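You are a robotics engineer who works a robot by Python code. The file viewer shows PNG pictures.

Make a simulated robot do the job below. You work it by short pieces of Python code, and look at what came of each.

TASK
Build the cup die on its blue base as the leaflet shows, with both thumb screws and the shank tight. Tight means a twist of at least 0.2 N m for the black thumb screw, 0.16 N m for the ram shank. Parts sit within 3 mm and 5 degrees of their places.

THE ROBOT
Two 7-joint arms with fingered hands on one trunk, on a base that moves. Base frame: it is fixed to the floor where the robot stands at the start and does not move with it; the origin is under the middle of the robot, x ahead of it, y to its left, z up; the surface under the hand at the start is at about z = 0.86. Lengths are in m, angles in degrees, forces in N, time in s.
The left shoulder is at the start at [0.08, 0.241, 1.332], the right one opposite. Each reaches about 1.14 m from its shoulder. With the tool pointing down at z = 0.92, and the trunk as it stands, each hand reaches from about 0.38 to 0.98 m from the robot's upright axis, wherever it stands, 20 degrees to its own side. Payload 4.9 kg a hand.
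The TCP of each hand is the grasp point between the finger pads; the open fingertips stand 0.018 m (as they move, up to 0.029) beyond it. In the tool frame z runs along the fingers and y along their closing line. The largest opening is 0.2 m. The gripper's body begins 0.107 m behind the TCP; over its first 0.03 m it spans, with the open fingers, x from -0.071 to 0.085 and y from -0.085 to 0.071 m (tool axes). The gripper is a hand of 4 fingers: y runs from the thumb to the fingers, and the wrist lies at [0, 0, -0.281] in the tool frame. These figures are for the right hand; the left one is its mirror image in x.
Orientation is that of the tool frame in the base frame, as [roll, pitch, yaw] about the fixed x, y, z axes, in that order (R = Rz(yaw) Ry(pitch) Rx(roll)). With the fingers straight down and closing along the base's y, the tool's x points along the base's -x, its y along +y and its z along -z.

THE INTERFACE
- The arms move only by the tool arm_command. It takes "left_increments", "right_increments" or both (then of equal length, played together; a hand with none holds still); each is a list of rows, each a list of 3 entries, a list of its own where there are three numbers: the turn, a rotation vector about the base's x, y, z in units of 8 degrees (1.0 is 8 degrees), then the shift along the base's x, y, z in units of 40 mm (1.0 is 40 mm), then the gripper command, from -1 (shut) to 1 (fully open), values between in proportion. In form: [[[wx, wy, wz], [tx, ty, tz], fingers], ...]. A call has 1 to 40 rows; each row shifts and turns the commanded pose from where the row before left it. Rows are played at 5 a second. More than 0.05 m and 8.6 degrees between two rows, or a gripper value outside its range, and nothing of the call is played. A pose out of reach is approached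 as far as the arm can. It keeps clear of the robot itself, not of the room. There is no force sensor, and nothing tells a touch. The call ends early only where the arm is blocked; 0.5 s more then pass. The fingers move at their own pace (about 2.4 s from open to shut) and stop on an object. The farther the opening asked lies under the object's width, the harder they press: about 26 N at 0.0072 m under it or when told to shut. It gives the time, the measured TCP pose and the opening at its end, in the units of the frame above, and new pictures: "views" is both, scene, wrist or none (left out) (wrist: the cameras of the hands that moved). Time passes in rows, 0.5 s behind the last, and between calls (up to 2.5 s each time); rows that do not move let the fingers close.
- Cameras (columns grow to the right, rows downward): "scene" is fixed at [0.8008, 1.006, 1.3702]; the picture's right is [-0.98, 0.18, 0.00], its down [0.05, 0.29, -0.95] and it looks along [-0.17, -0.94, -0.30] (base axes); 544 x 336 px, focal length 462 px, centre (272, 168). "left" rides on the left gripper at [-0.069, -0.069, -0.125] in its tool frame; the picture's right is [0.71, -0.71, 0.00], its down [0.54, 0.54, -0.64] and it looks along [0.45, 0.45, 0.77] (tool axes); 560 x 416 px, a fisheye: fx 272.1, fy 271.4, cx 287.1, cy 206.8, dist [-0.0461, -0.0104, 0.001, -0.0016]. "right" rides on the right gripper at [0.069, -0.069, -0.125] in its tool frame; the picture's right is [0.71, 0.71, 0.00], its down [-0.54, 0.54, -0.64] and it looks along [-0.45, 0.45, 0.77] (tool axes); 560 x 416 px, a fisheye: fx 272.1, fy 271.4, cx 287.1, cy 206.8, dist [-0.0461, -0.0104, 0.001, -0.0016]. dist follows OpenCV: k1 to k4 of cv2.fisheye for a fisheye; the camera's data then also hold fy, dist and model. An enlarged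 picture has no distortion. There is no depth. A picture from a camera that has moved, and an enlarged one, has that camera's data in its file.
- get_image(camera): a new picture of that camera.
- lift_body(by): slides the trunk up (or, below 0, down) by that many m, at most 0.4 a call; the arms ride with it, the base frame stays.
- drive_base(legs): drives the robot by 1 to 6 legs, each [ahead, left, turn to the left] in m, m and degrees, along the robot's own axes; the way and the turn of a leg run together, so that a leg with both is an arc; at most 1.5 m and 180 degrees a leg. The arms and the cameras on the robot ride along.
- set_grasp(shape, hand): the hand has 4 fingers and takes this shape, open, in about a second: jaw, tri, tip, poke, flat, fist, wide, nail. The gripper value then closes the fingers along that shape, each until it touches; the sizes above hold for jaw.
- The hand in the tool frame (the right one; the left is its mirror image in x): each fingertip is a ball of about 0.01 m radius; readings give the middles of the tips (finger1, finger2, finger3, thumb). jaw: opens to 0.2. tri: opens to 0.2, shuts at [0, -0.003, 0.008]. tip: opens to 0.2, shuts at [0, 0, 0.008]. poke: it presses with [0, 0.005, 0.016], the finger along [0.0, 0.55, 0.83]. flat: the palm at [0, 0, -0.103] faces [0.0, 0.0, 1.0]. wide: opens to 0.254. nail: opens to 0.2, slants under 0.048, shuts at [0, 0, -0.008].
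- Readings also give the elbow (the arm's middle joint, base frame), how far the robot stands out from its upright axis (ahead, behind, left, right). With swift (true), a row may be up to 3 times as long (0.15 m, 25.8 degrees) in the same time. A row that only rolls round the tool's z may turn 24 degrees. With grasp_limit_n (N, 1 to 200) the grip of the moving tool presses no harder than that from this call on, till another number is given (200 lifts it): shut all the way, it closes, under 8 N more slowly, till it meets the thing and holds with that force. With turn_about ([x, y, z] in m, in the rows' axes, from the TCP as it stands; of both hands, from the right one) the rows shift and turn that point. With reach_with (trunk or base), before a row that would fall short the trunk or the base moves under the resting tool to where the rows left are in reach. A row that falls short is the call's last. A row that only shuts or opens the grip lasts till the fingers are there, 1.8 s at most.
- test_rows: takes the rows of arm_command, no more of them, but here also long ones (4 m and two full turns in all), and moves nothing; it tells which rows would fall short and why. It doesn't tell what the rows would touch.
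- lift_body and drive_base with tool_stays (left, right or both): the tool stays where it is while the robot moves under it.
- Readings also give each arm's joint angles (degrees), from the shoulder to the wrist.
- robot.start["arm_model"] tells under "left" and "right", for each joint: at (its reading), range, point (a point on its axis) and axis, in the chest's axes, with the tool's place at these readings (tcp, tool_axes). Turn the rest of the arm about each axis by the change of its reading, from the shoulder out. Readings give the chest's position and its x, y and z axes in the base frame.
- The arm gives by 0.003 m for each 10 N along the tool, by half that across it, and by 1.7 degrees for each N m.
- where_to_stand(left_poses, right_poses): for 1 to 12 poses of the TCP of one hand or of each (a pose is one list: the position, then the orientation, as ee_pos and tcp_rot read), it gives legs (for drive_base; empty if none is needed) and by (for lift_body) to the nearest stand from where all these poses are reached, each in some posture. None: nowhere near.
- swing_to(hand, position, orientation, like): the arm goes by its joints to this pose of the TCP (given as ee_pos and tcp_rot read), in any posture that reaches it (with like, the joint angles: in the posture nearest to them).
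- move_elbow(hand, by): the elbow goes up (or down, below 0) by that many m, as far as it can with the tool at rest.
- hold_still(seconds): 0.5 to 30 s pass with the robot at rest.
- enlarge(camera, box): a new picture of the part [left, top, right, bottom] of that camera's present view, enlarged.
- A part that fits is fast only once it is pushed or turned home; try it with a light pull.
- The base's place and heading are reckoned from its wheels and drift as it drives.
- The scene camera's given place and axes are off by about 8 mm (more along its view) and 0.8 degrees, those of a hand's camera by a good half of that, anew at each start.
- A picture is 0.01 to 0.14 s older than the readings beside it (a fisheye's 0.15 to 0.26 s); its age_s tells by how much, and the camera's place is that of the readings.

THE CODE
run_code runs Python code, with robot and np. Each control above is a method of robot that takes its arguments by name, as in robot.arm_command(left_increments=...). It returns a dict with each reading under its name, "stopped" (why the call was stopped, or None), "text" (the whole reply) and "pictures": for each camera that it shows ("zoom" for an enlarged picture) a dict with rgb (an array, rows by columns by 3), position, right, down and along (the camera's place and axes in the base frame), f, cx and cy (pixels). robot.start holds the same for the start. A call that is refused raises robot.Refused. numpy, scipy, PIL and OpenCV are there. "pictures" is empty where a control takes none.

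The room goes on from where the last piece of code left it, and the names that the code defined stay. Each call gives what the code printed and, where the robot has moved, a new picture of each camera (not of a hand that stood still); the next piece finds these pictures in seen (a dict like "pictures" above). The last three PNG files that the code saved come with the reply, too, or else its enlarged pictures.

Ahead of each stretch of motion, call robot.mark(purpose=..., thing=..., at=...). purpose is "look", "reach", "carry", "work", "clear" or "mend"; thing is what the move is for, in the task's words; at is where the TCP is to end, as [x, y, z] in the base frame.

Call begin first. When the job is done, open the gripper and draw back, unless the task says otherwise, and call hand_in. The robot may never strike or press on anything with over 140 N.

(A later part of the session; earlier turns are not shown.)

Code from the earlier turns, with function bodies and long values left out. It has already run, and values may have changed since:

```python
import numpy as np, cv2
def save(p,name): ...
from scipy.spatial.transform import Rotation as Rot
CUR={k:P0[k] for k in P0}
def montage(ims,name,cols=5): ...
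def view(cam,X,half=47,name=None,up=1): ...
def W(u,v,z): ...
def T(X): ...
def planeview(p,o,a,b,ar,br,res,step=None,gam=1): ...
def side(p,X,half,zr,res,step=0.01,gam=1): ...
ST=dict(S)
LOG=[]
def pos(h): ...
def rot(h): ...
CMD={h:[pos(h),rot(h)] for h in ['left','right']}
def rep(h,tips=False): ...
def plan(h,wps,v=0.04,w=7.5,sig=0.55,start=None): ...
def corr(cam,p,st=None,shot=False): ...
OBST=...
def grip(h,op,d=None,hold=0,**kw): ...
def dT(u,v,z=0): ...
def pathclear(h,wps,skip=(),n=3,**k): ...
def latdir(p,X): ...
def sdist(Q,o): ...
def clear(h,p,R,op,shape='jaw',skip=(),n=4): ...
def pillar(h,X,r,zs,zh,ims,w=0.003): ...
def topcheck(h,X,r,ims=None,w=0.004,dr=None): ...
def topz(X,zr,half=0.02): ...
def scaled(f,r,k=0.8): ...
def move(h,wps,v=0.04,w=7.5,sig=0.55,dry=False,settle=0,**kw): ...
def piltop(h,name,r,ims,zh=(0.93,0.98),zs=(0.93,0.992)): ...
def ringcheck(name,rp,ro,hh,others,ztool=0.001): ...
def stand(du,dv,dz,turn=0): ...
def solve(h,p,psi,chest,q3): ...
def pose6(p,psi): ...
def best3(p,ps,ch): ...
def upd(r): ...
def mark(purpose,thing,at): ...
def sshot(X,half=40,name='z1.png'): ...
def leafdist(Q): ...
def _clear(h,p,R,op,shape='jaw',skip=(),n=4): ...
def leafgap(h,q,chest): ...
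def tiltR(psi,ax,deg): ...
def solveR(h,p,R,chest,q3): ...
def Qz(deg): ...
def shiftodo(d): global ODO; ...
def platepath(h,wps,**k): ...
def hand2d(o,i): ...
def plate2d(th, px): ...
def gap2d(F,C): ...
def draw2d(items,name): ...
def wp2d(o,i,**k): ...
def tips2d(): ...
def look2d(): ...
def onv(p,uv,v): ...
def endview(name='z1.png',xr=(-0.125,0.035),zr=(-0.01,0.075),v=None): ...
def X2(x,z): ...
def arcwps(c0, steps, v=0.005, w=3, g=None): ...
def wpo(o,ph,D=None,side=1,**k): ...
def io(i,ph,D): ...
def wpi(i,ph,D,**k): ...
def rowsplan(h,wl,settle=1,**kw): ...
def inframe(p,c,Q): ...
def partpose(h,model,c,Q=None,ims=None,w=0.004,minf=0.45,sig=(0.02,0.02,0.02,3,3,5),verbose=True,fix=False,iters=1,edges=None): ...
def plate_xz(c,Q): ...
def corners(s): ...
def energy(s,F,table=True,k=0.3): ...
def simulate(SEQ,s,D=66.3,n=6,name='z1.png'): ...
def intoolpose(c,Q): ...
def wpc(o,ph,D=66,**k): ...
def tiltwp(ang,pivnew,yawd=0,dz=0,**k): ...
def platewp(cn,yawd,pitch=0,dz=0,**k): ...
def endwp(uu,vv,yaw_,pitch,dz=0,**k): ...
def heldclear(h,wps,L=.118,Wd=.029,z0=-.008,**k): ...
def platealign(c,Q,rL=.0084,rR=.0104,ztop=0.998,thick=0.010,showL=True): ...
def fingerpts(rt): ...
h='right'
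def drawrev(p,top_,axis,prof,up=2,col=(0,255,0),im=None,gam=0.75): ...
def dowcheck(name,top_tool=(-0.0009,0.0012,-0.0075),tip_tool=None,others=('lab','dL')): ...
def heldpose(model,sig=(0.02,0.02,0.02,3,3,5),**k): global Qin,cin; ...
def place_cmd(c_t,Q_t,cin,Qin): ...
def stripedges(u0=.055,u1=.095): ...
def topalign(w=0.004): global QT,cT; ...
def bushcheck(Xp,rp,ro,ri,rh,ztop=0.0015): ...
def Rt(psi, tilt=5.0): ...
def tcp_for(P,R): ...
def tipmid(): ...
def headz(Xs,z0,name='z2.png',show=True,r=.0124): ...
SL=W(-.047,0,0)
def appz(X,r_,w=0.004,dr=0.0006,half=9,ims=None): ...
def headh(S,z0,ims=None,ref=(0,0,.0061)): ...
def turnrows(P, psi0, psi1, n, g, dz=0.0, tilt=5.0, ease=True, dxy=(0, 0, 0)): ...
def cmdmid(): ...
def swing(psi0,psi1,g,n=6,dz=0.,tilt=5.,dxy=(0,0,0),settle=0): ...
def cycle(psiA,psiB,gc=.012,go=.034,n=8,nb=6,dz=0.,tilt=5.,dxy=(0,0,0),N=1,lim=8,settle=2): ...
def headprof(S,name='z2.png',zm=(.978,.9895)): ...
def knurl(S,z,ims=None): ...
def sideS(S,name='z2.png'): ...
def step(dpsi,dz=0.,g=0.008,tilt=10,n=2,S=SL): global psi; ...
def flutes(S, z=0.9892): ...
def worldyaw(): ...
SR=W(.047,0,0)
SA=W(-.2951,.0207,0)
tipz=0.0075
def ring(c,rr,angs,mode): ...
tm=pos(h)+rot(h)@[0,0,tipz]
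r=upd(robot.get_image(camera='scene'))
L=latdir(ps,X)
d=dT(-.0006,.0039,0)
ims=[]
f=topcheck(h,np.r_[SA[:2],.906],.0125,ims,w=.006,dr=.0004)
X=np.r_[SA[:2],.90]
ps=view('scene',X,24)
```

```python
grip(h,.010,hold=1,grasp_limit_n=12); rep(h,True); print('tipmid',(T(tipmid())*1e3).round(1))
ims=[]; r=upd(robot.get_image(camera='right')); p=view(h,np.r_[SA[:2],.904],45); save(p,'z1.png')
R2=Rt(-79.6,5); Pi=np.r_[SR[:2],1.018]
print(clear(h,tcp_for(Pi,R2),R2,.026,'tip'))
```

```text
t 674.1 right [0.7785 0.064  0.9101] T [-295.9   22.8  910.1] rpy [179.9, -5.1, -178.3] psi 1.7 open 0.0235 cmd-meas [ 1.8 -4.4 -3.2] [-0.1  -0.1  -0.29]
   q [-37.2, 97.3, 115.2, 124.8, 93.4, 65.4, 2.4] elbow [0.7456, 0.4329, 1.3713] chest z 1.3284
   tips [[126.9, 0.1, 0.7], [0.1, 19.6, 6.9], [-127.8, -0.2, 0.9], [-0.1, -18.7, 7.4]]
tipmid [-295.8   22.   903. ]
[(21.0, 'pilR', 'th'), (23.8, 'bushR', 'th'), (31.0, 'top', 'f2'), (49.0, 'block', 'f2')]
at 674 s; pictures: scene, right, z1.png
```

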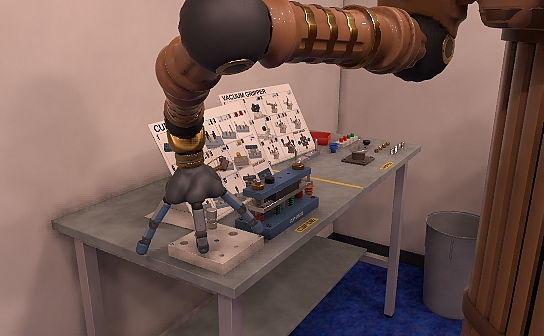

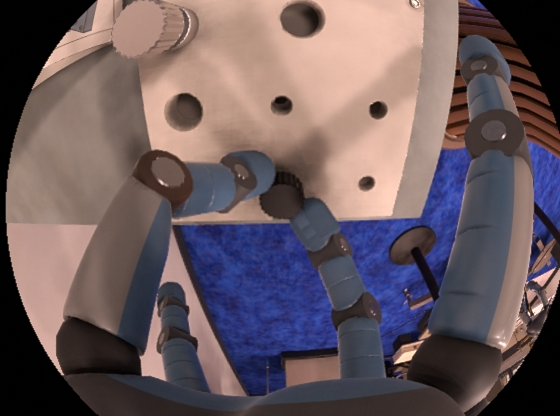

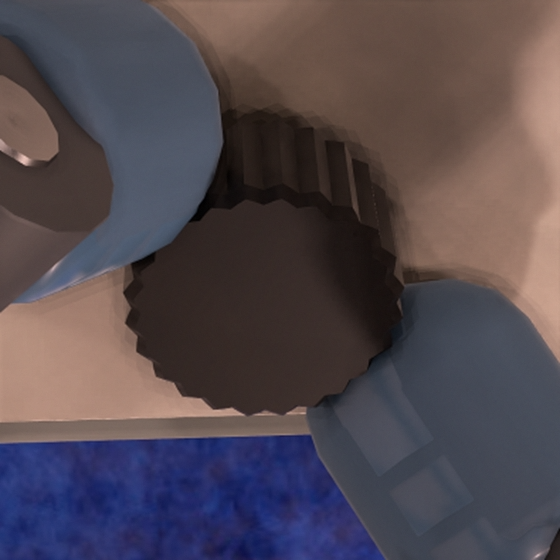

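```python
OBST.pop('scrA',None)
hole=W(.0473,-.0006,0)
Pi=np.r_[hole[:2],1.020]+np.array([0,-.004,-.003])
wps=[dict(d=[0,0,.034],v=.011),dict(p=tcp_for(W(-.275,.015,1.03),Rt(0,5)),R=Rt(0,5),v=.03),dict(p=tcp_for(W(-.15,.005,1.055),Rt(-25,5)),R=Rt(-25,5)),dict(p=tcp_for(W(.03,0,1.05),Rt(-72,5)),R=Rt(-72,5)),dict(p=tcp_for(Pi,R2),R=R2,v=.012)]
pathclear(h,wps,n=5,skip=('tray',))
_,out=plan(h,wps); 
tipsP=np.array([T(o[0]+o[1]@[0,0,tipz])-[0,0,.0385] for o in out]); print((tipsP*1e3).round(0).tolist())
print({k:round(float((sdist(tipsP[5:],o)-.004).min())*1e3,1) for k,o in OBST.items() if k in('pilL','bushL','scrL','top','shank','pilR')})
mark('carry','second thumb screw',tcp_for(np.r_[hole[:2],.992],R2))
move(h,wps,settle=3); psi=-79.6; rep(h,True); print('tipmid',(T(tipmid())*1e3).round(1))
```

```text
clear [(19.9, 'pilR', 'th'), (23.0, 'bushR', 'th'), (30.0, 'top', 'f2'), (32.1, 'table', 'f2'), (34.2, 'shank', 'th')]
[[-294.0, 27.0, 865.0], [-294.0, 27.0, 875.0], [-293.0, 27.0, 886.0], [-292.0, 26.0, 902.0], [-287.0, 23.0, 928.0], [-282.0, 19.0, 957.0], [-272.0, 16.0, 983.0], [-246.0, 13.0, 997.0], [-209.0, 10.0, 1005.0], [-173.0, 7.0, 1012.0], [-140.0, 5.0, 1016.0], [-111.0, 4.0, 1015.0], [-83.0, 3.0, 1015.0], [-55.0, 2.0, 1014.0], [-27.0, 2.0, 1013.0], [1.0, 1.0, 1012.0], [25.0, 0.0, 1010.0], [36.0, 1.0, 1002.0], [42.0, 1.0, 992.0], [48.0, 2.0, 983.0], [50.0, 2.0, 979.0]]
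{'shank': 83.0, 'pilR': 35.9, 'pilL': 13.8, 'top': -1.5, 'bushL': 22.7, 'scrL': 20.4}
t 679.0 right [ 0.5217 -0.1686  1.0275] T [  49.7   -2.6 1027.5] rpy [-179.9, -4.9, 100.8] psi -79.2 open 0.0234 cmd-meas [ 3.2 -4.3 -3. ] [ 0.12 -0.08 -0.41]
   q [6.9, 102.6, 100.3, 133.2, 83.3, 76.5, 31.4] elbow [0.7957, 0.1025, 1.4226] chest z 1.3297
   tips [[119.8, -0.5, 5.8], [1.8, 19.7, 7.3], [-119.1, 0.5, 5.1], [-0.1, -18.7, 7.4]]
tipmid [  48.4   -3.5 1020.2]
at 679 s; pictures: scene, right
```

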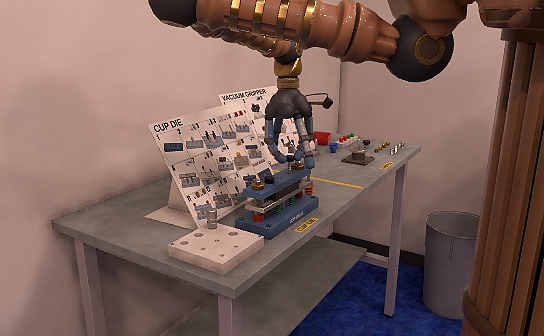

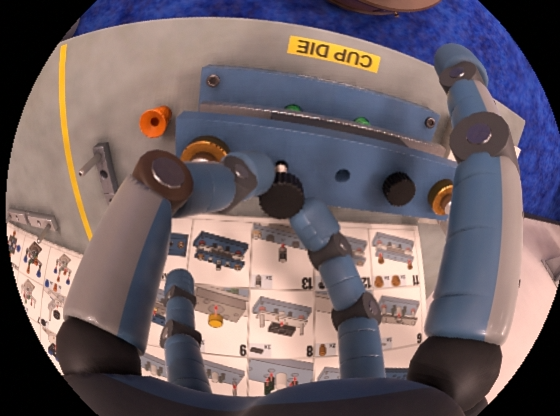

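```python
r=upd(robot.get_image(camera='right')); r=upd(robot.get_image(camera='scene'))
X=np.r_[hole[:2],.985]; p=view(h,X,40); save(p,'z1.png')
ps=view('scene',np.r_[hole[:2],.995],20); save(side(ps,X,0.035,(.965,1.035),0.0001,0.005,0.6),'z2.png')
print('cam',T(corr(h,CUR[h])['position']),'scene lat',T(W(0,0,0)+latdir(ps,X)))
save(planeview(p,np.r_[hole[:2],0],latdir(p,X),np.array([0,0,1.]),(-.025,.025),(.96,1.04),0.0001,0.005,0.6),'z3.png'); print('hand lat',T(W(0,0,0)+latdir(p,X)))
```

```text
cam [ 0.0670343  -0.08804603  1.14881213] scene lat [ 0.50603479 -0.86251306  0.        ]
hand lat [0.97546875 0.22013797 0.        ]
at 679 s; pictures: z1.png, z2.png, z3.png
```

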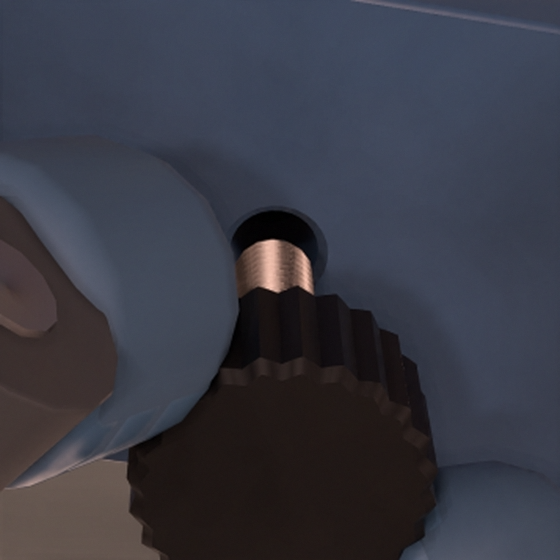

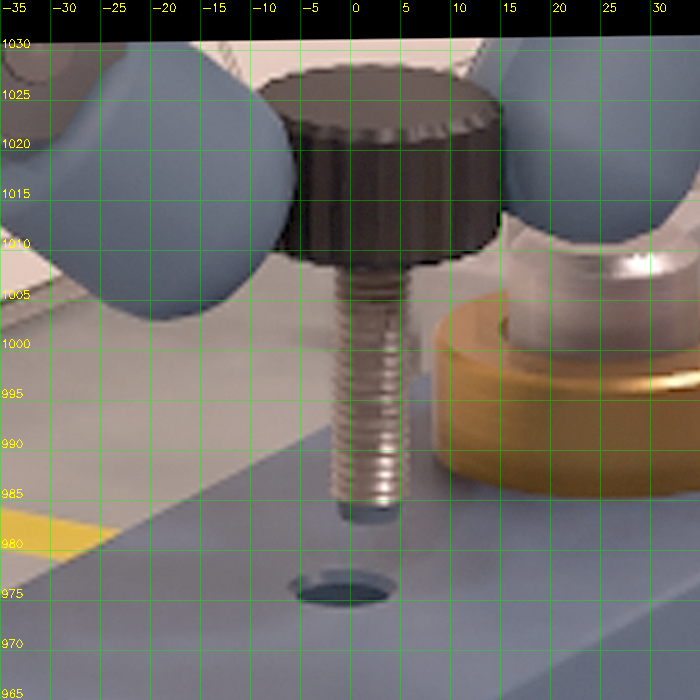

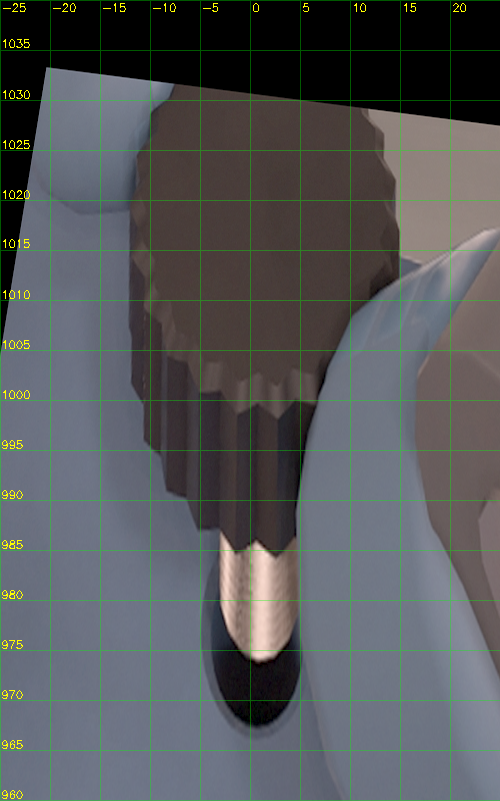

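```python
move(h,[dict(d=dT(-.0012,.0022,-.003),n=2),dict(d=[0,0,-.014],v=.006)],settle=2); rep(h,True); print('tipmid',(T(tipmid())*1e3).round(1))
def two(S,zr=(.965,1.02)):
    r=upd(robot.get_image(camera='right')); r=upd(robot.get_image(camera='scene'))
    X=np.r_[S[:2],.985]; p=view(h,X,40); ps=view('scene',np.r_[S[:2],.99],18)
    montage([side(ps,X,0.03,zr,0.0001,0.005,0.6),planeview(p,np.r_[S[:2],0],latdir(p,X),np.array([0,0,1.]),(-.025,.025),zr,0.0001,0.005,0.6)],'z1.png')
two(hole)
```

```text
t 680.8 right [ 0.5255 -0.1695  1.0115] T [4.7700e+01 8.0000e-01 1.0115e+03] rpy [-179.9, -4.9, 100.8] psi -79.2 open 0.0227 cmd-meas [ 1.8 -4.  -4. ] [ 0.12 -0.08 -0.41]
   q [7.0, 101.4, 102.3, 132.8, 85.5, 75.7, 31.4] elbow [0.7945, 0.0983, 1.4085] chest z 1.3297
   tips [[119.8, -0.5, 5.8], [0.8, 20.8, 7.6], [-119.1, 0.5, 5.1], [-0.1, -18.7, 7.4]]
tipmid [4.6300e+01 6.0000e-01 1.0041e+03]
at 681 s; pictures: scene, right, z1.png
```

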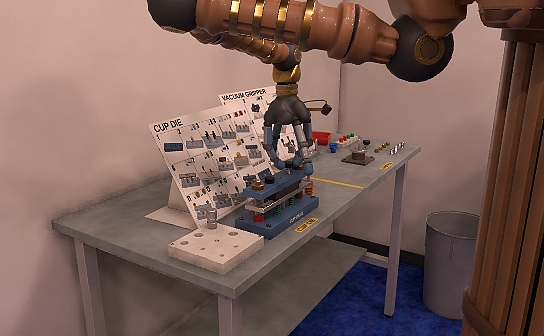

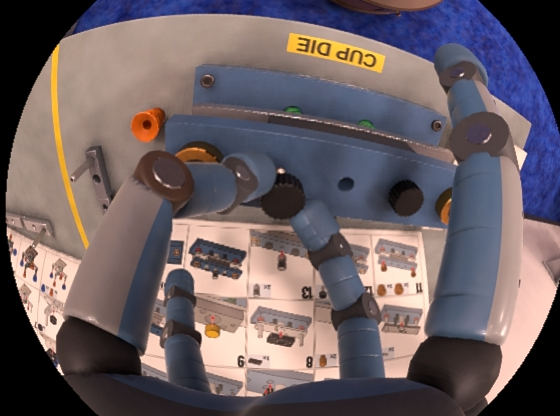

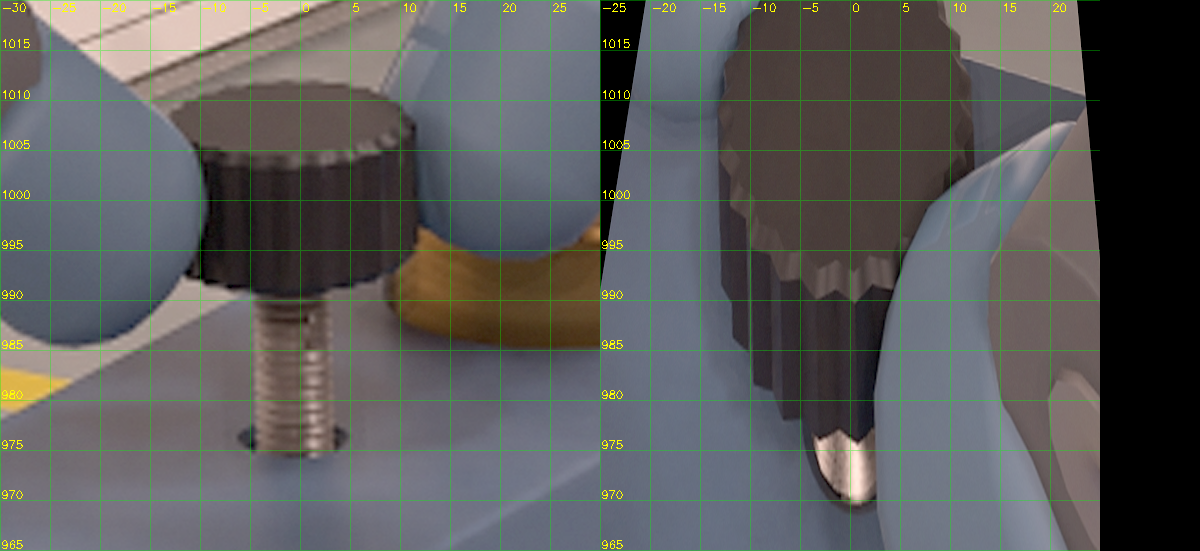

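```python
move(h,[dict(d=dT(0,-.0003,-.0145),v=.005)],settle=2); rep(h,True); print('tipmid',(T(tipmid())*1e3).round(1))
two(hole,(.965,1.01)); headprof(hole,zm=(.984,.996))
```

```text
t 682.3 right [ 0.524  -0.1694  0.9982] T [ 4.870e+01 -3.000e-01  9.982e+02] rpy [-179.9, -4.9, 100.8] psi -79.2 open 0.023 cmd-meas [ 3.1 -3.9 -5.2] [ 0.12 -0.08 -0.41]
   q [7.6, 100.5, 104.0, 132.6, 87.3, 75.2, 31.0] elbow [0.7988, 0.0918, 1.4026] chest z 1.3297
   tips [[119.8, -0.5, 5.8], [0.9, 19.9, 7.7], [-119.1, 0.5, 5.1], [-0.1, -18.7, 7.4]]
tipmid [ 4.760e+01 -9.000e-01  9.907e+02]
head lat 4.02 width 27.8 near top edge 990.22 -> top 995.22
at 682 s; pictures: scene, right, z1.png, z2.png
```

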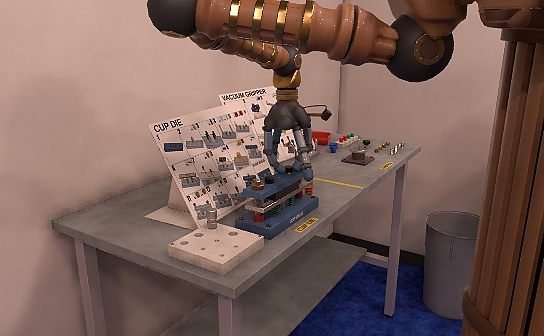

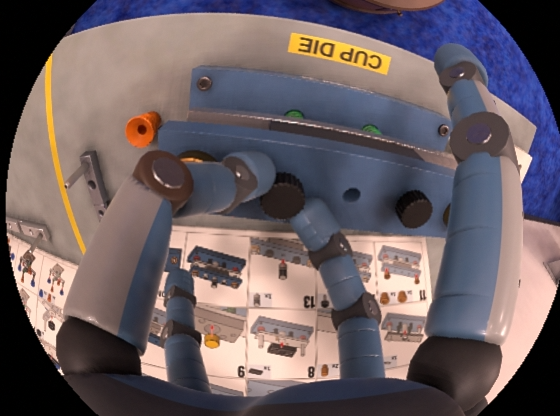

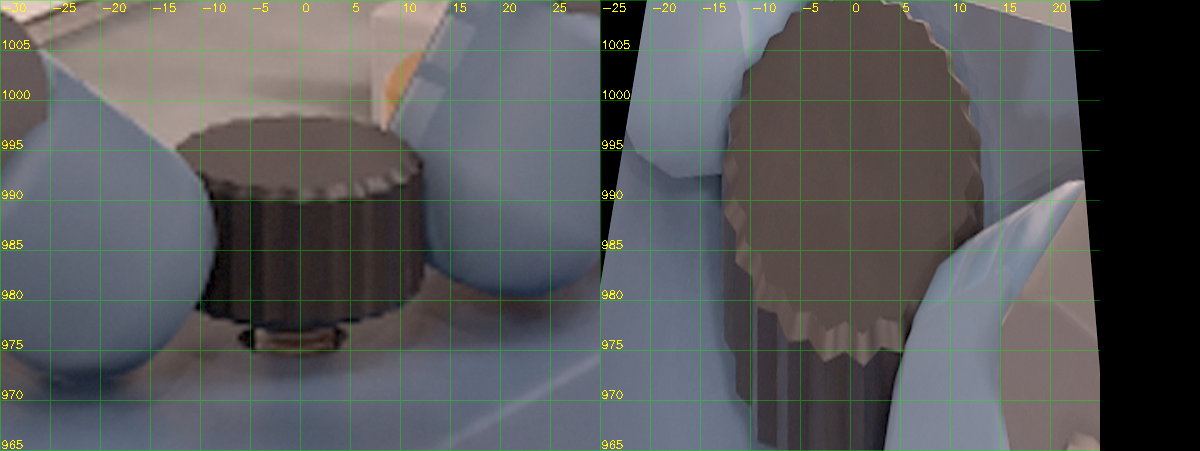

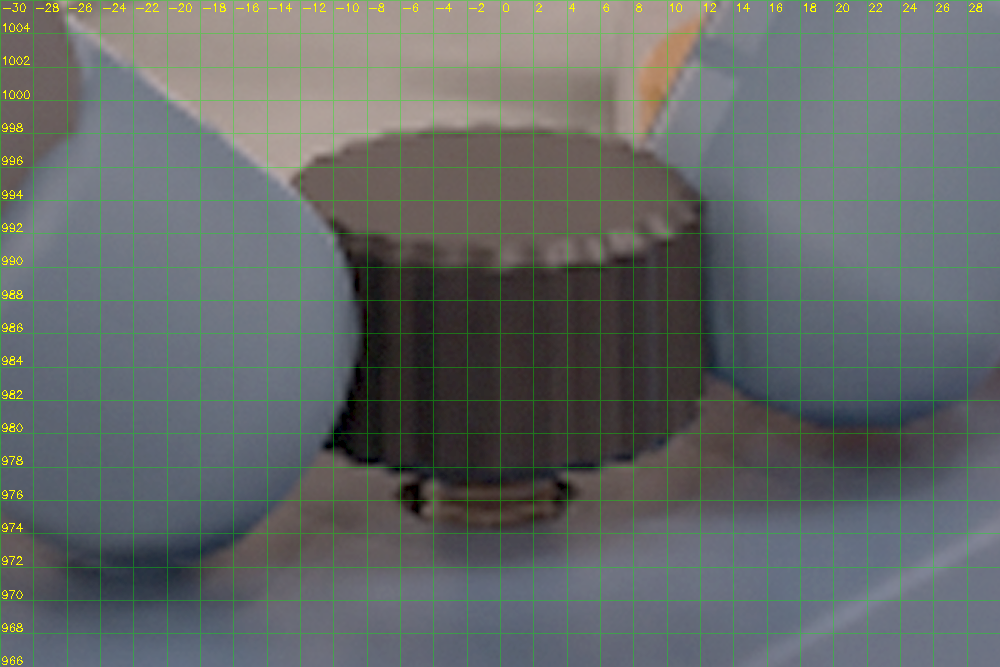

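```python
mark('work','second thumb screw',pos(h))
swing(-79.6,-185.6,.010,n=9,dz=-0.0003,settle=2); psi=-185.6; rep(h,True); print('tipmid',(T(tipmid())*1e3).round(1))
two(hole,(.965,1.01)); headprof(hole,zm=(.984,.996))
```

```text
t 684.6 right [ 0.5254 -0.1686  0.9979] T [4.710e+01 1.000e-01 9.979e+02] rpy [180.0, -5.0, -5.3] psi 174.7 open 0.0233 cmd-meas [ 0.9 -4.  -5.2] [ 0.  -0.  -0.3]
   q [8.8, 103.0, 105.6, 137.8, 96.0, 74.0, 128.7] elbow [0.7942, 0.0843, 1.4159] chest z 1.3297
   tips [[119.8, -0.5, 5.8], [1.1, 19.8, 7.0], [-119.1, 0.5, 5.1], [-0.1, -18.7, 7.4]]
tipmid [ 46.8   1.3 990.8]
head lat 2.43 width 31.0 near top edge 991.90 -> top 996.90
at 685 s; pictures: scene, right, z1.png, z2.png
```

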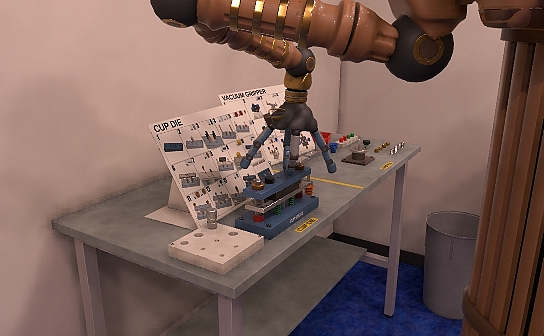

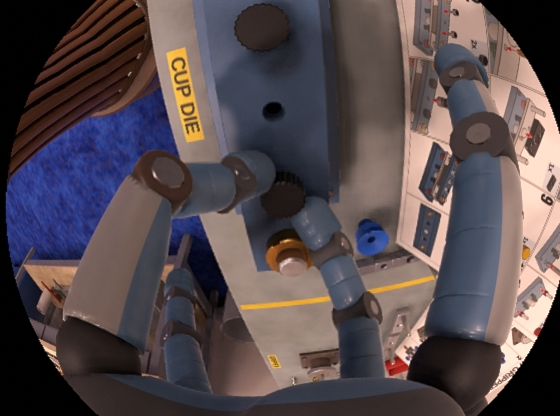

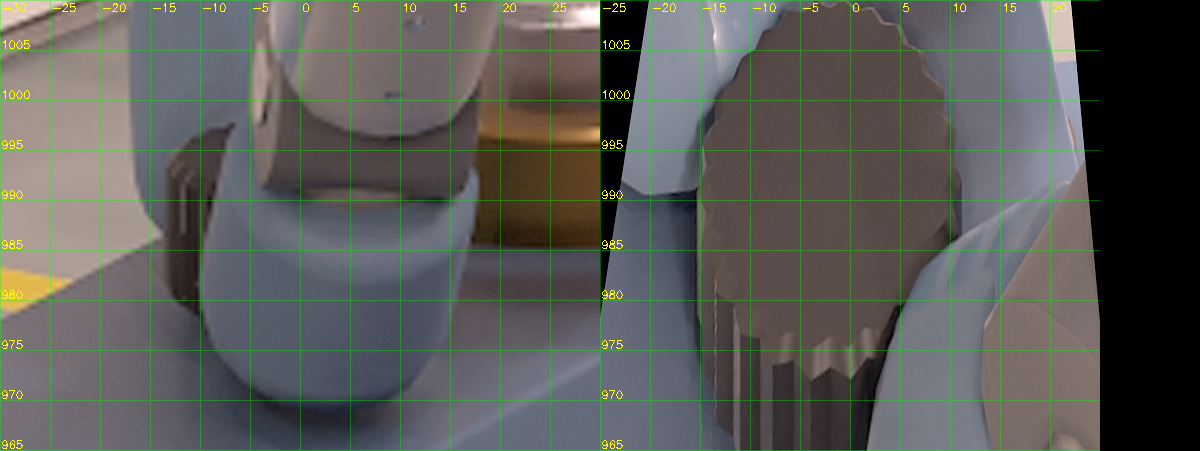

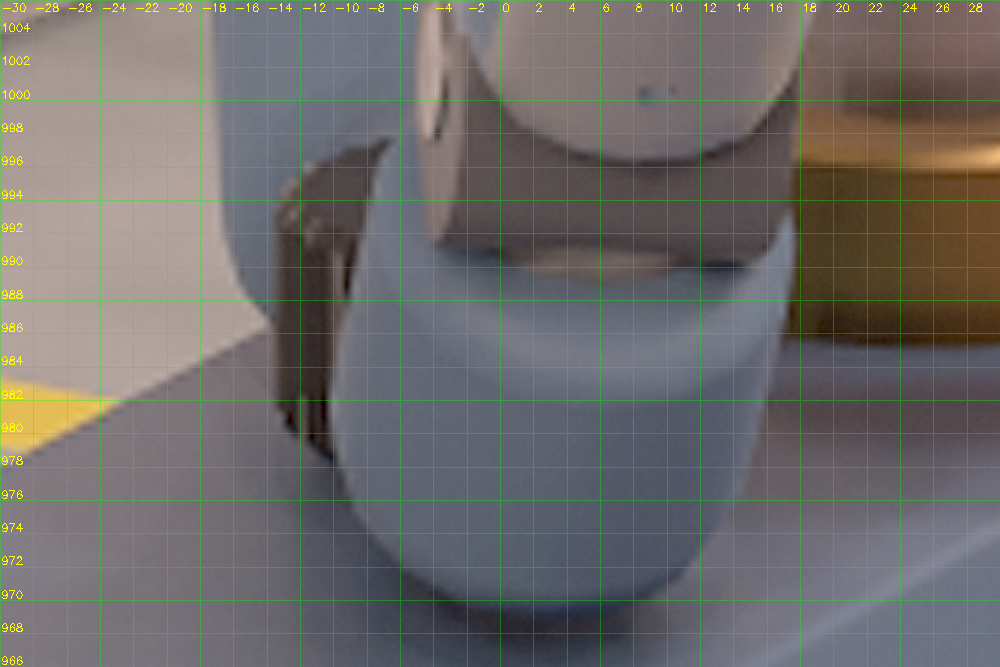

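```python
PA,PB=-81.5,-185.0
P=cmdmid(); R=Rt(psi,5)
wl=[dict(p=tcp_for(P,R),R=R,g=.033)]+turnrows(P,psi,PA,6,.033,0.0003,5)
rowsplan(h,wl,settle=0,swift=True,grasp_limit_n=8); psi=PA
rep(h,True); headprof(hole,'z1.png',zm=(.984,.996))
cycle(PA,PB,go=.033,N=2,lim=8); rep(h,True); print('tipmid',(T(tipmid())*1e3).round(1))
r=upd(robot.get_image(camera='scene')); headprof(hole,zm=(.984,.996))
```

```text
t 687.1 right [ 0.5247 -0.1694  0.9963] T [4.820e+01 2.000e-01 9.963e+02] rpy [179.8, -5.1, 98.9] psi -81.1 open 0.0339 cmd-meas [ 2.4 -3.9 -3.3] [-0.13  0.18 -0.38]
   q [7.9, 100.1, 103.9, 132.4, 87.4, 76.0, 32.7] elbow [0.7985, 0.0901, 1.3979] chest z 1.3297
   tips [[146.2, -0.5, -12.7], [0.6, 25.5, 7.5], [-145.6, 0.4, -13.3], [0.2, -26.2, 8.0]]
head lat 2.46 width 31.0 near top edge 989.74 -> top 994.74
t 696.5 right [ 0.526  -0.1708  0.9971] T [ 48.3   2.1 997.1] rpy [180.0, -4.8, 98.7] psi -81.3 open 0.0334 cmd-meas [ 1.1 -2.5 -4.1] [ 0.2   0.03 -0.2 ]
   q [7.5, 99.4, 103.4, 132.4, 87.9, 76.5, 32.8] elbow [0.8002, 0.0951, 1.3975] chest z 1.3297
   tips [[146.2, -0.5, -12.7], [0.1, 26.5, 8.0], [-145.6, 0.4, -13.3], [0.2, -26.2, 8.0]]
tipmid [ 47.7   1.5 989.1]
head lat 2.16 width 31.6 near top edge 989.20 -> top 994.20
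at 697 s; pictures: scene, right, z1.png, z2.png
```

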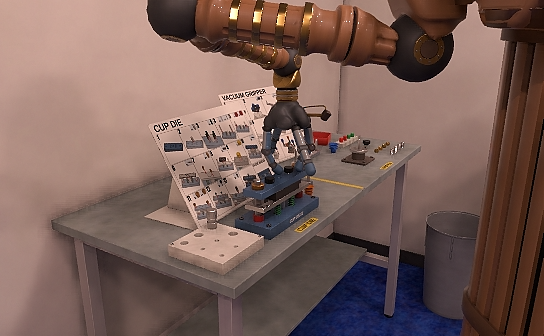

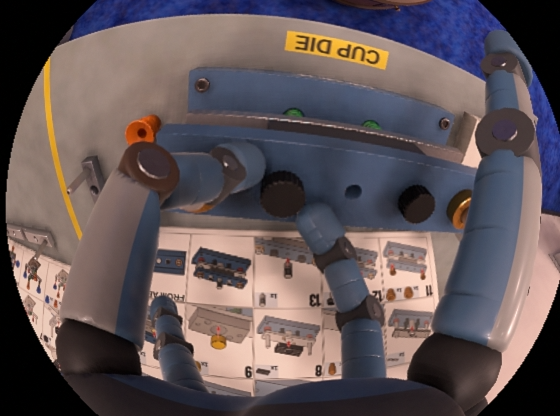

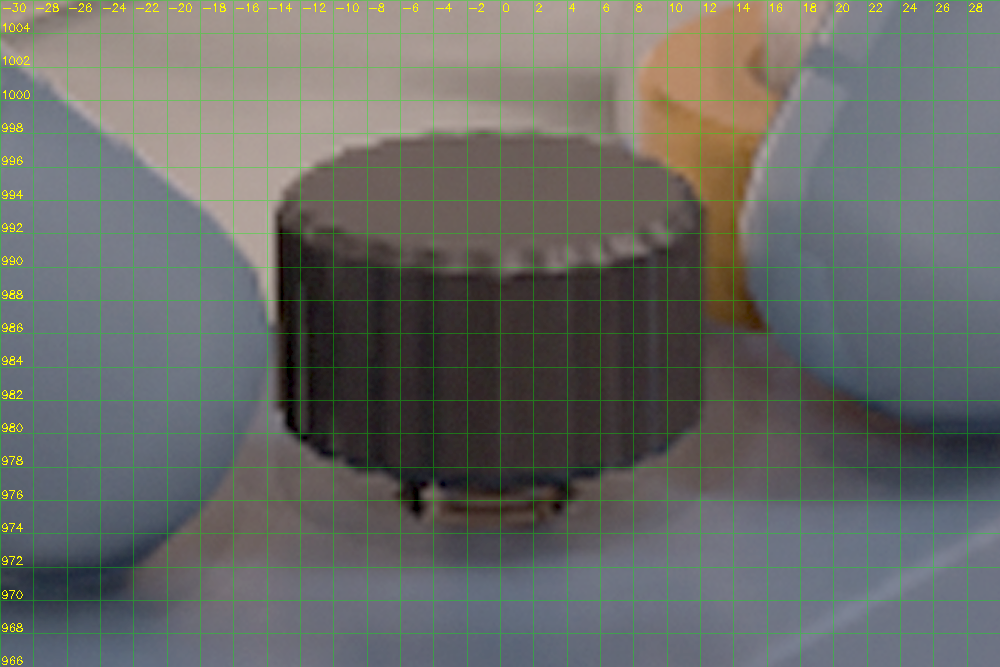

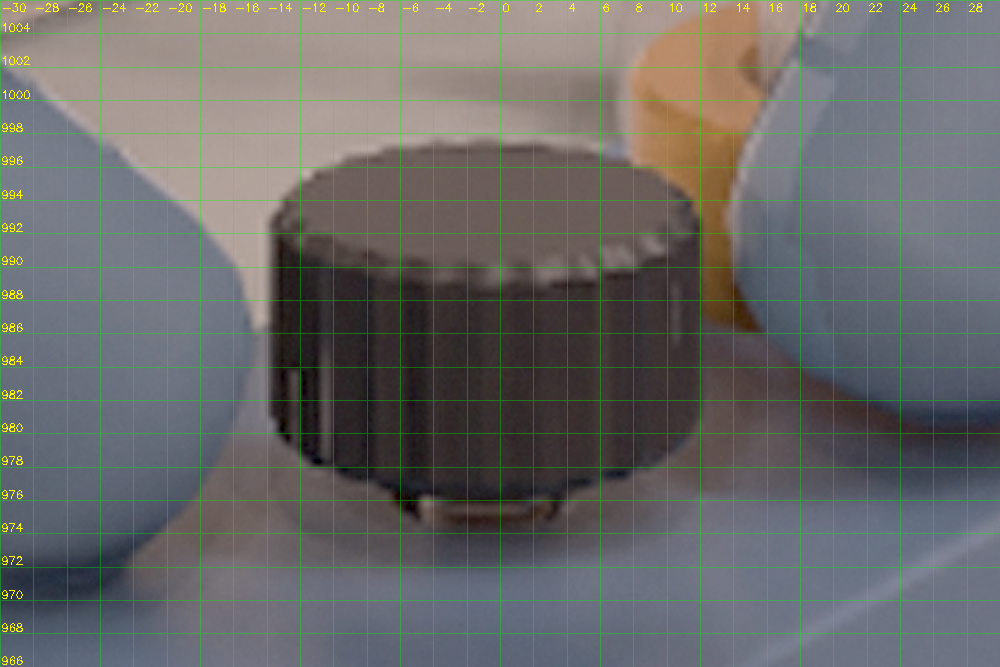

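```python
for k in range(3):
    cycle(PA,PB,go=.033,N=2,lim=8,dxy=(dT(0,-.0007,.0007) if k==0 else (0,0,0)))
    print(ST['time'],'tipmid',(T(tipmid())*1e3).round(1),'q',ST['right_joint angles']); r=upd(robot.get_image(camera='scene')); z=headprof(hole,zm=(.983,.993))
```

```text
706.4 tipmid [ 4.810e+01 -8.000e-01  9.895e+02] q [7.5, 99.2, 103.2, 132.6, 88.0, 77.0, 32.5]
head lat 1.98 width 31.9 near top edge 988.36 -> top 993.36
716.1 tipmid [ 4.810e+01 -2.000e-01  9.907e+02] q [7.5, 98.8, 102.9, 132.4, 87.8, 77.4, 32.8]
head lat -1.14 width 25.7 near top edge 987.70 -> top 992.70
725.5 tipmid [ 48.2   1.7 988.1] q [7.4, 98.6, 102.9, 132.3, 87.9, 77.5, 33.1]
head lat 1.98 width 31.9 near top edge 987.04 -> top 992.04
at 726 s; pictures: scene, z2.png
```

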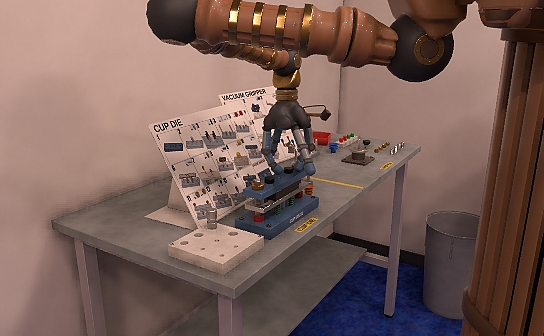

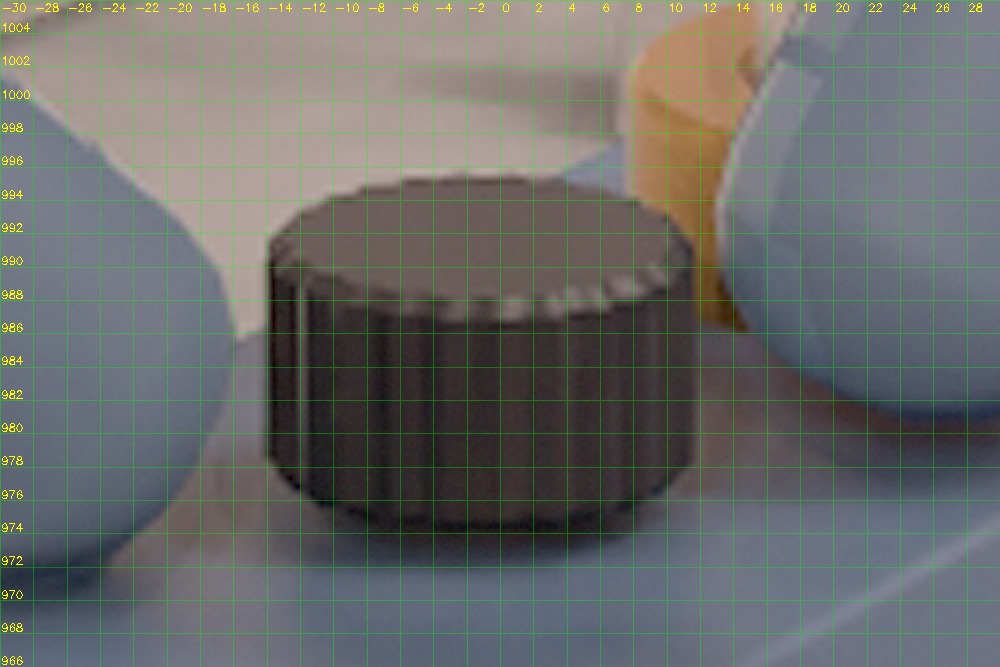

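```python
for k in range(2):
    cycle(PA,PB,go=.033,N=2,lim=8)
    print(ST['time'],'tipmid',(T(tipmid())*1e3).round(1),'q',ST['right_joint angles']); r=upd(robot.get_image(camera='scene')); z=headprof(hole,zm=(.982,.992))
r=upd(robot.get_image(camera='right')); ims=[]; knurl(hole,.9903,ims); montage(ims,'z1.png')
```

```text
735.3 tipmid [ 47.7   1.7 988.6] q [7.3, 98.6, 102.9, 132.3, 88.0, 77.4, 33.0]
head lat 1.92 width 32.0 near top edge 986.38 -> top 991.38
745.2 tipmid [4.780e+01 7.000e-01 9.887e+02] q [7.3, 98.5, 102.3, 132.4, 87.7, 78.1, 33.0]
head lat 1.89 width 32.1 near top edge 985.78 -> top 990.78
knurl centre [4.645e+01 4.800e-01 9.903e+02] teeth 24 phase 14.53 amp 368
at 745 s; pictures: scene, z2.png, z1.png
```

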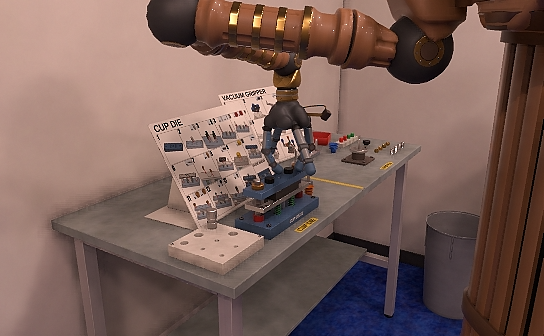

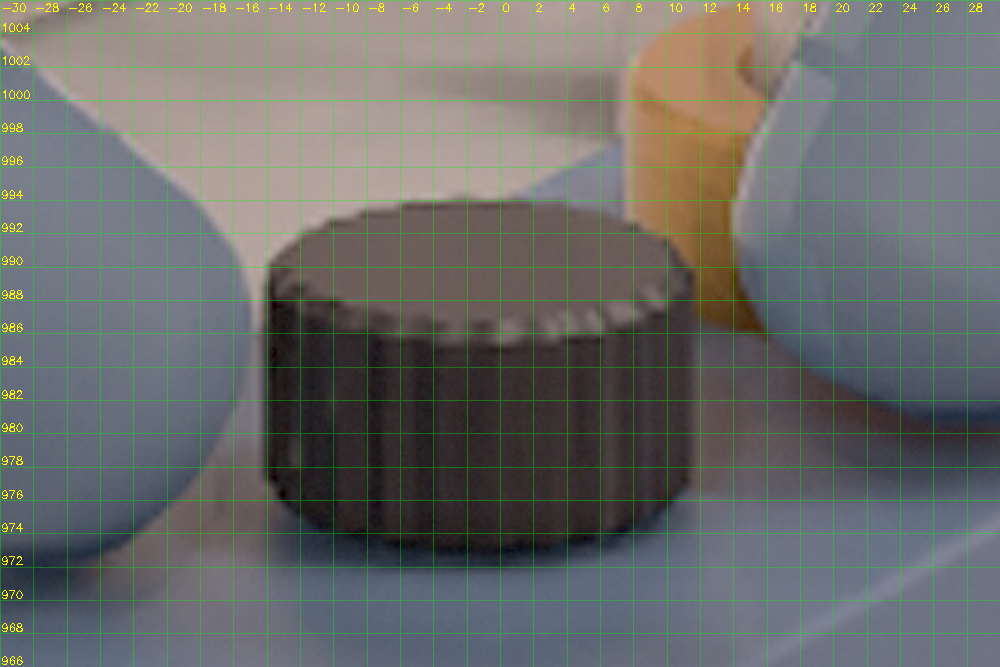

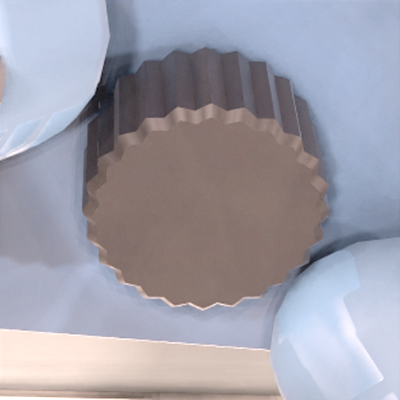

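```python
cycle(PA,PB,go=.033,N=1,lim=8); psi=PA
r=upd(robot.get_image(camera='scene')); z=headprof(hole,zm=(.982,.992))
r=upd(robot.get_image(camera='right')); ims=[]; knurl(hole,.9897,ims)
grip(h,.012,grasp_limit_n=8); print(np.array(ST['right_fingertips'])[[1,3]]*1e3)
def step(dpsi,dz=0.,g=0.008,tilt=10,n=2,S=SL,z=.9892,settle=2,**kw):
    global psi
    rowsplan(h,turnrows(cmdmid(),psi,psi+dpsi,n,g,dz,tilt),settle=settle,**kw); psi+=dpsi
    tp=np.array(ST['right_fingertips'])*1e3
    print('psi %.1f windup %.2f'%(psi,-np.degrees(Rot.from_matrix(CMD[h][1]@rot(h).T).as_rotvec())[2]),'tips',tp.round(1).tolist(),'cmd-meas',((CMD[h][0]-pos(h))*1e3).round(1),'tipmid',(T(tipmid())*1e3).round(1),'open',ST['right_opening'])
    r=upd(robot.get_image(camera='right'))
    try: knurl(S,z,ims)
    except Exception as e: print('knurl failed')
    return tp
tp=step(-45,g=.012,tilt=5,n=4,S=hole,z=.9895,swift=True)
if abs(tp[1,0])<2.5: tp=step(-58.5,g=.012,tilt=5,n=5,S=hole,z=.9895,swift=True)
montage(ims,'z1.png')
```

```text
head lat 1.80 width 32.3 near top edge 985.42 -> top 990.42
knurl centre [ 4.709e+01 -4.700e-01  9.897e+02] teeth 24 phase 3.48 amp 397
[[  1.5  17.2   9.1]
 [  0.2 -17.7   9.2]]
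psi -126.5 windup -0.11 tips [[116.0, 0.7, 7.2], [1.5, 17.2, 9.1], [-114.7, 0.4, 7.2], [0.2, -17.7, 9.2]] cmd-meas [ 0.1 -2.3 -2.3] tipmid [ 46.4   1.4 987. ] open 0.0176
knurl centre [4.586e+01 6.400e-01 9.895e+02] teeth 25 phase 2.56 amp 624
psi -185.0 windup 0.10 tips [[116.0, 0.7, 7.2], [1.5, 17.2, 9.1], [-114.7, 0.4, 7.2], [0.2, -17.7, 9.2]] cmd-meas [ 1.4 -3.  -2.5] tipmid [4.700e+01 9.000e-01 9.872e+02] open 0.0175
knurl centre [ 46.63   1.42 989.5 ] teeth 19 phase 1.96 amp 185
at 755 s; pictures: scene, right, z2.png, z1.png
```

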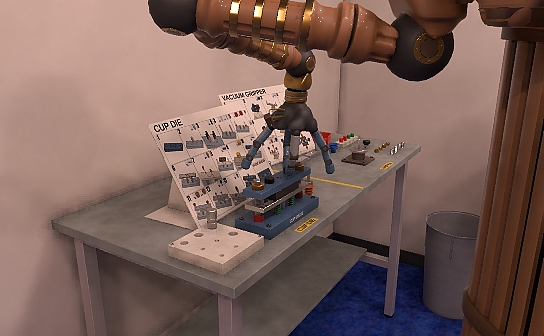

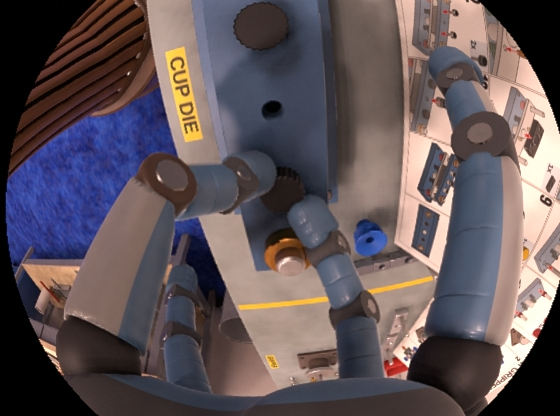

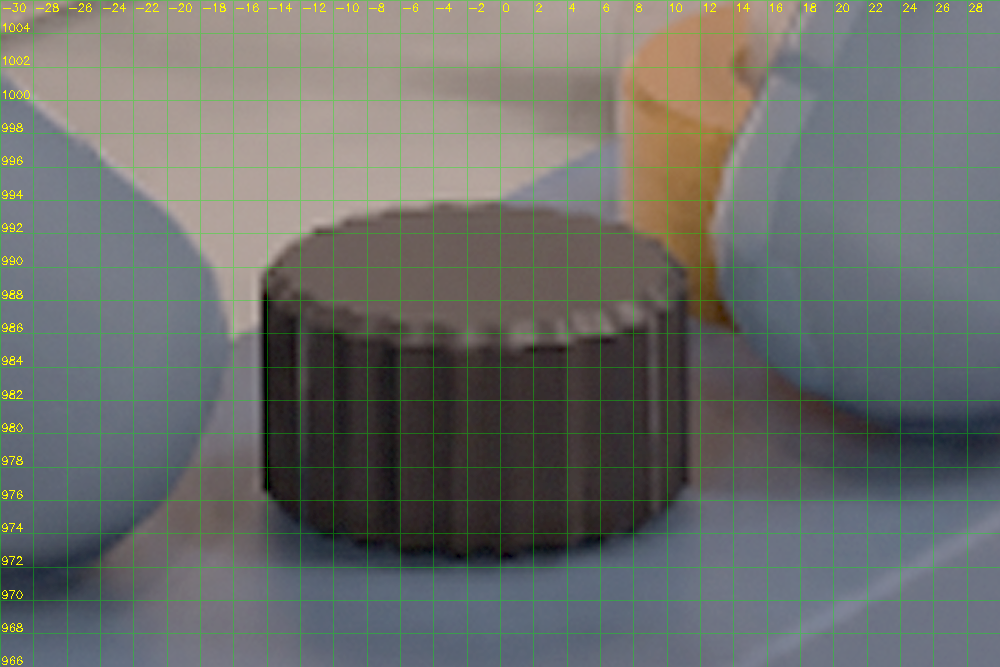

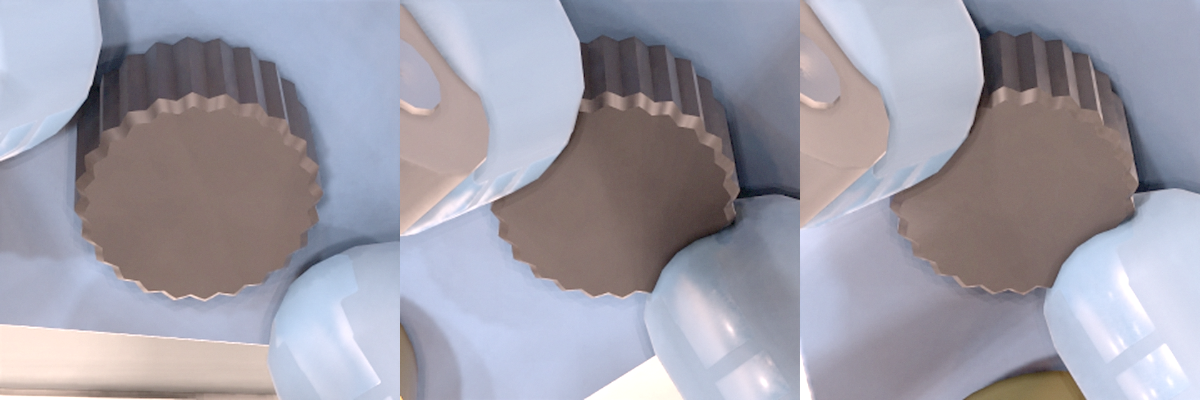

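```python
def back(PA,go=.033,tilt=5,n=6,dz=0.,dxy=(0,0,0)):
    global psi
    P=cmdmid(); R=Rt(psi,tilt)
    rowsplan(h,[dict(p=tcp_for(P,R),R=R,g=go)]+turnrows(P,psi,PA,n,go,dz,tilt,dxy=dxy),settle=2,swift=True); psi=PA
    upd(robot.get_image(camera='scene')); upd(robot.get_image(camera='right'))
back(PA); rep(h,True); z=headprof(hole,zm=(.982,.992)); ims=[]; knurl(hole,.9895,ims); montage(ims,'z1.png')
```

```text
t 757.4 right [ 0.5257 -0.168   0.9959] T [ 4.650e+01 -1.000e-01  9.959e+02] rpy [179.7, -5.1, 98.7] psi -81.3 open 0.0315 cmd-meas [ 0.8 -4.9 -2.2] [-0.14  0.28 -0.17]
   q [7.3, 97.6, 102.6, 132.2, 88.5, 78.6, 32.9] elbow [0.801, 0.094, 1.3822] chest z 1.3303
   tips [[145.9, 0.1, -12.4], [0.5, 26.2, 8.6], [-145.3, 1.0, -13.0], [-1.0, -25.6, 7.3]]
head lat 1.80 width 32.3 near top edge 985.00 -> top 990.00
knurl centre [ 45.5  -2.7 989.5] teeth 24 phase 6.25 amp 335
at 757 s; pictures: scene, right, z2.png, z1.png
```

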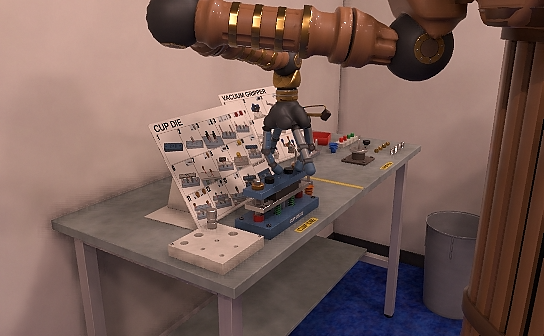

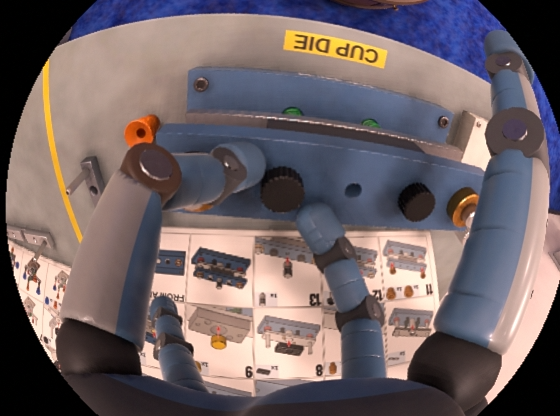

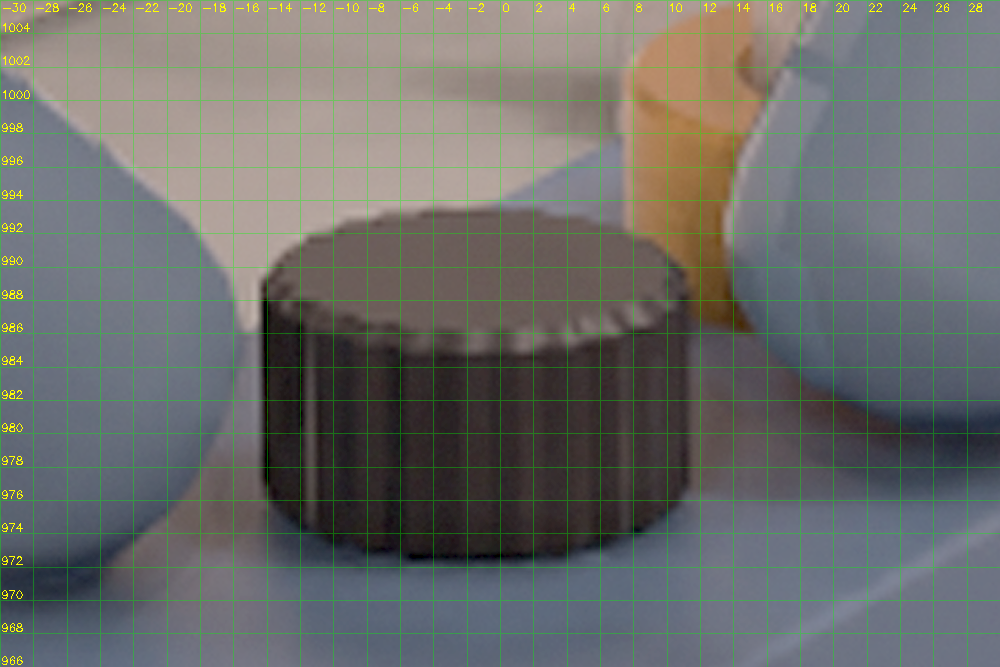

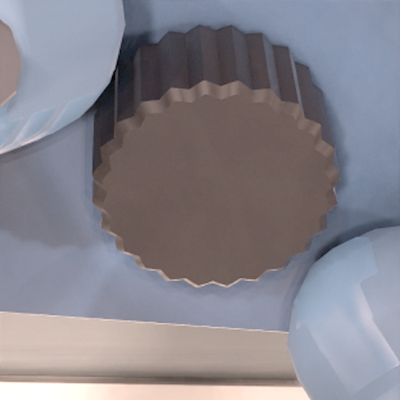

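```python
ims=[]
grip(h,.012,grasp_limit_n=8); print(np.array(ST['right_fingertips'])[[1,3]]*1e3,ST['right_opening'])
for dp in (-37.5,-37.5,-28.5):
    tp=step(dp,g=.012,tilt=5,n=3,S=hole,z=.9892,swift=True)
    if abs(tp[1,0])>2.4 or ST['right_opening']<.014: break
montage(ims,'z1.png')
```

```text
[[ -0.2  19.1   9. ]
 [  0.2 -17.4   8.2]] 0.0186
psi -119.0 windup 0.19 tips [[116.1, -0.1, 6.3], [3.8, 19.6, 8.3], [-115.3, -0.4, 6.7], [0.2, -17.4, 8.2]] cmd-meas [ 1.3 -2.2 -2.7] tipmid [ 46.1   1.4 988.3] open 0.018
knurl centre [4.513e+01 2.400e-01 9.892e+02] teeth 25 phase 1.39 amp 585
at 760 s; pictures: scene, right, z1.png
```

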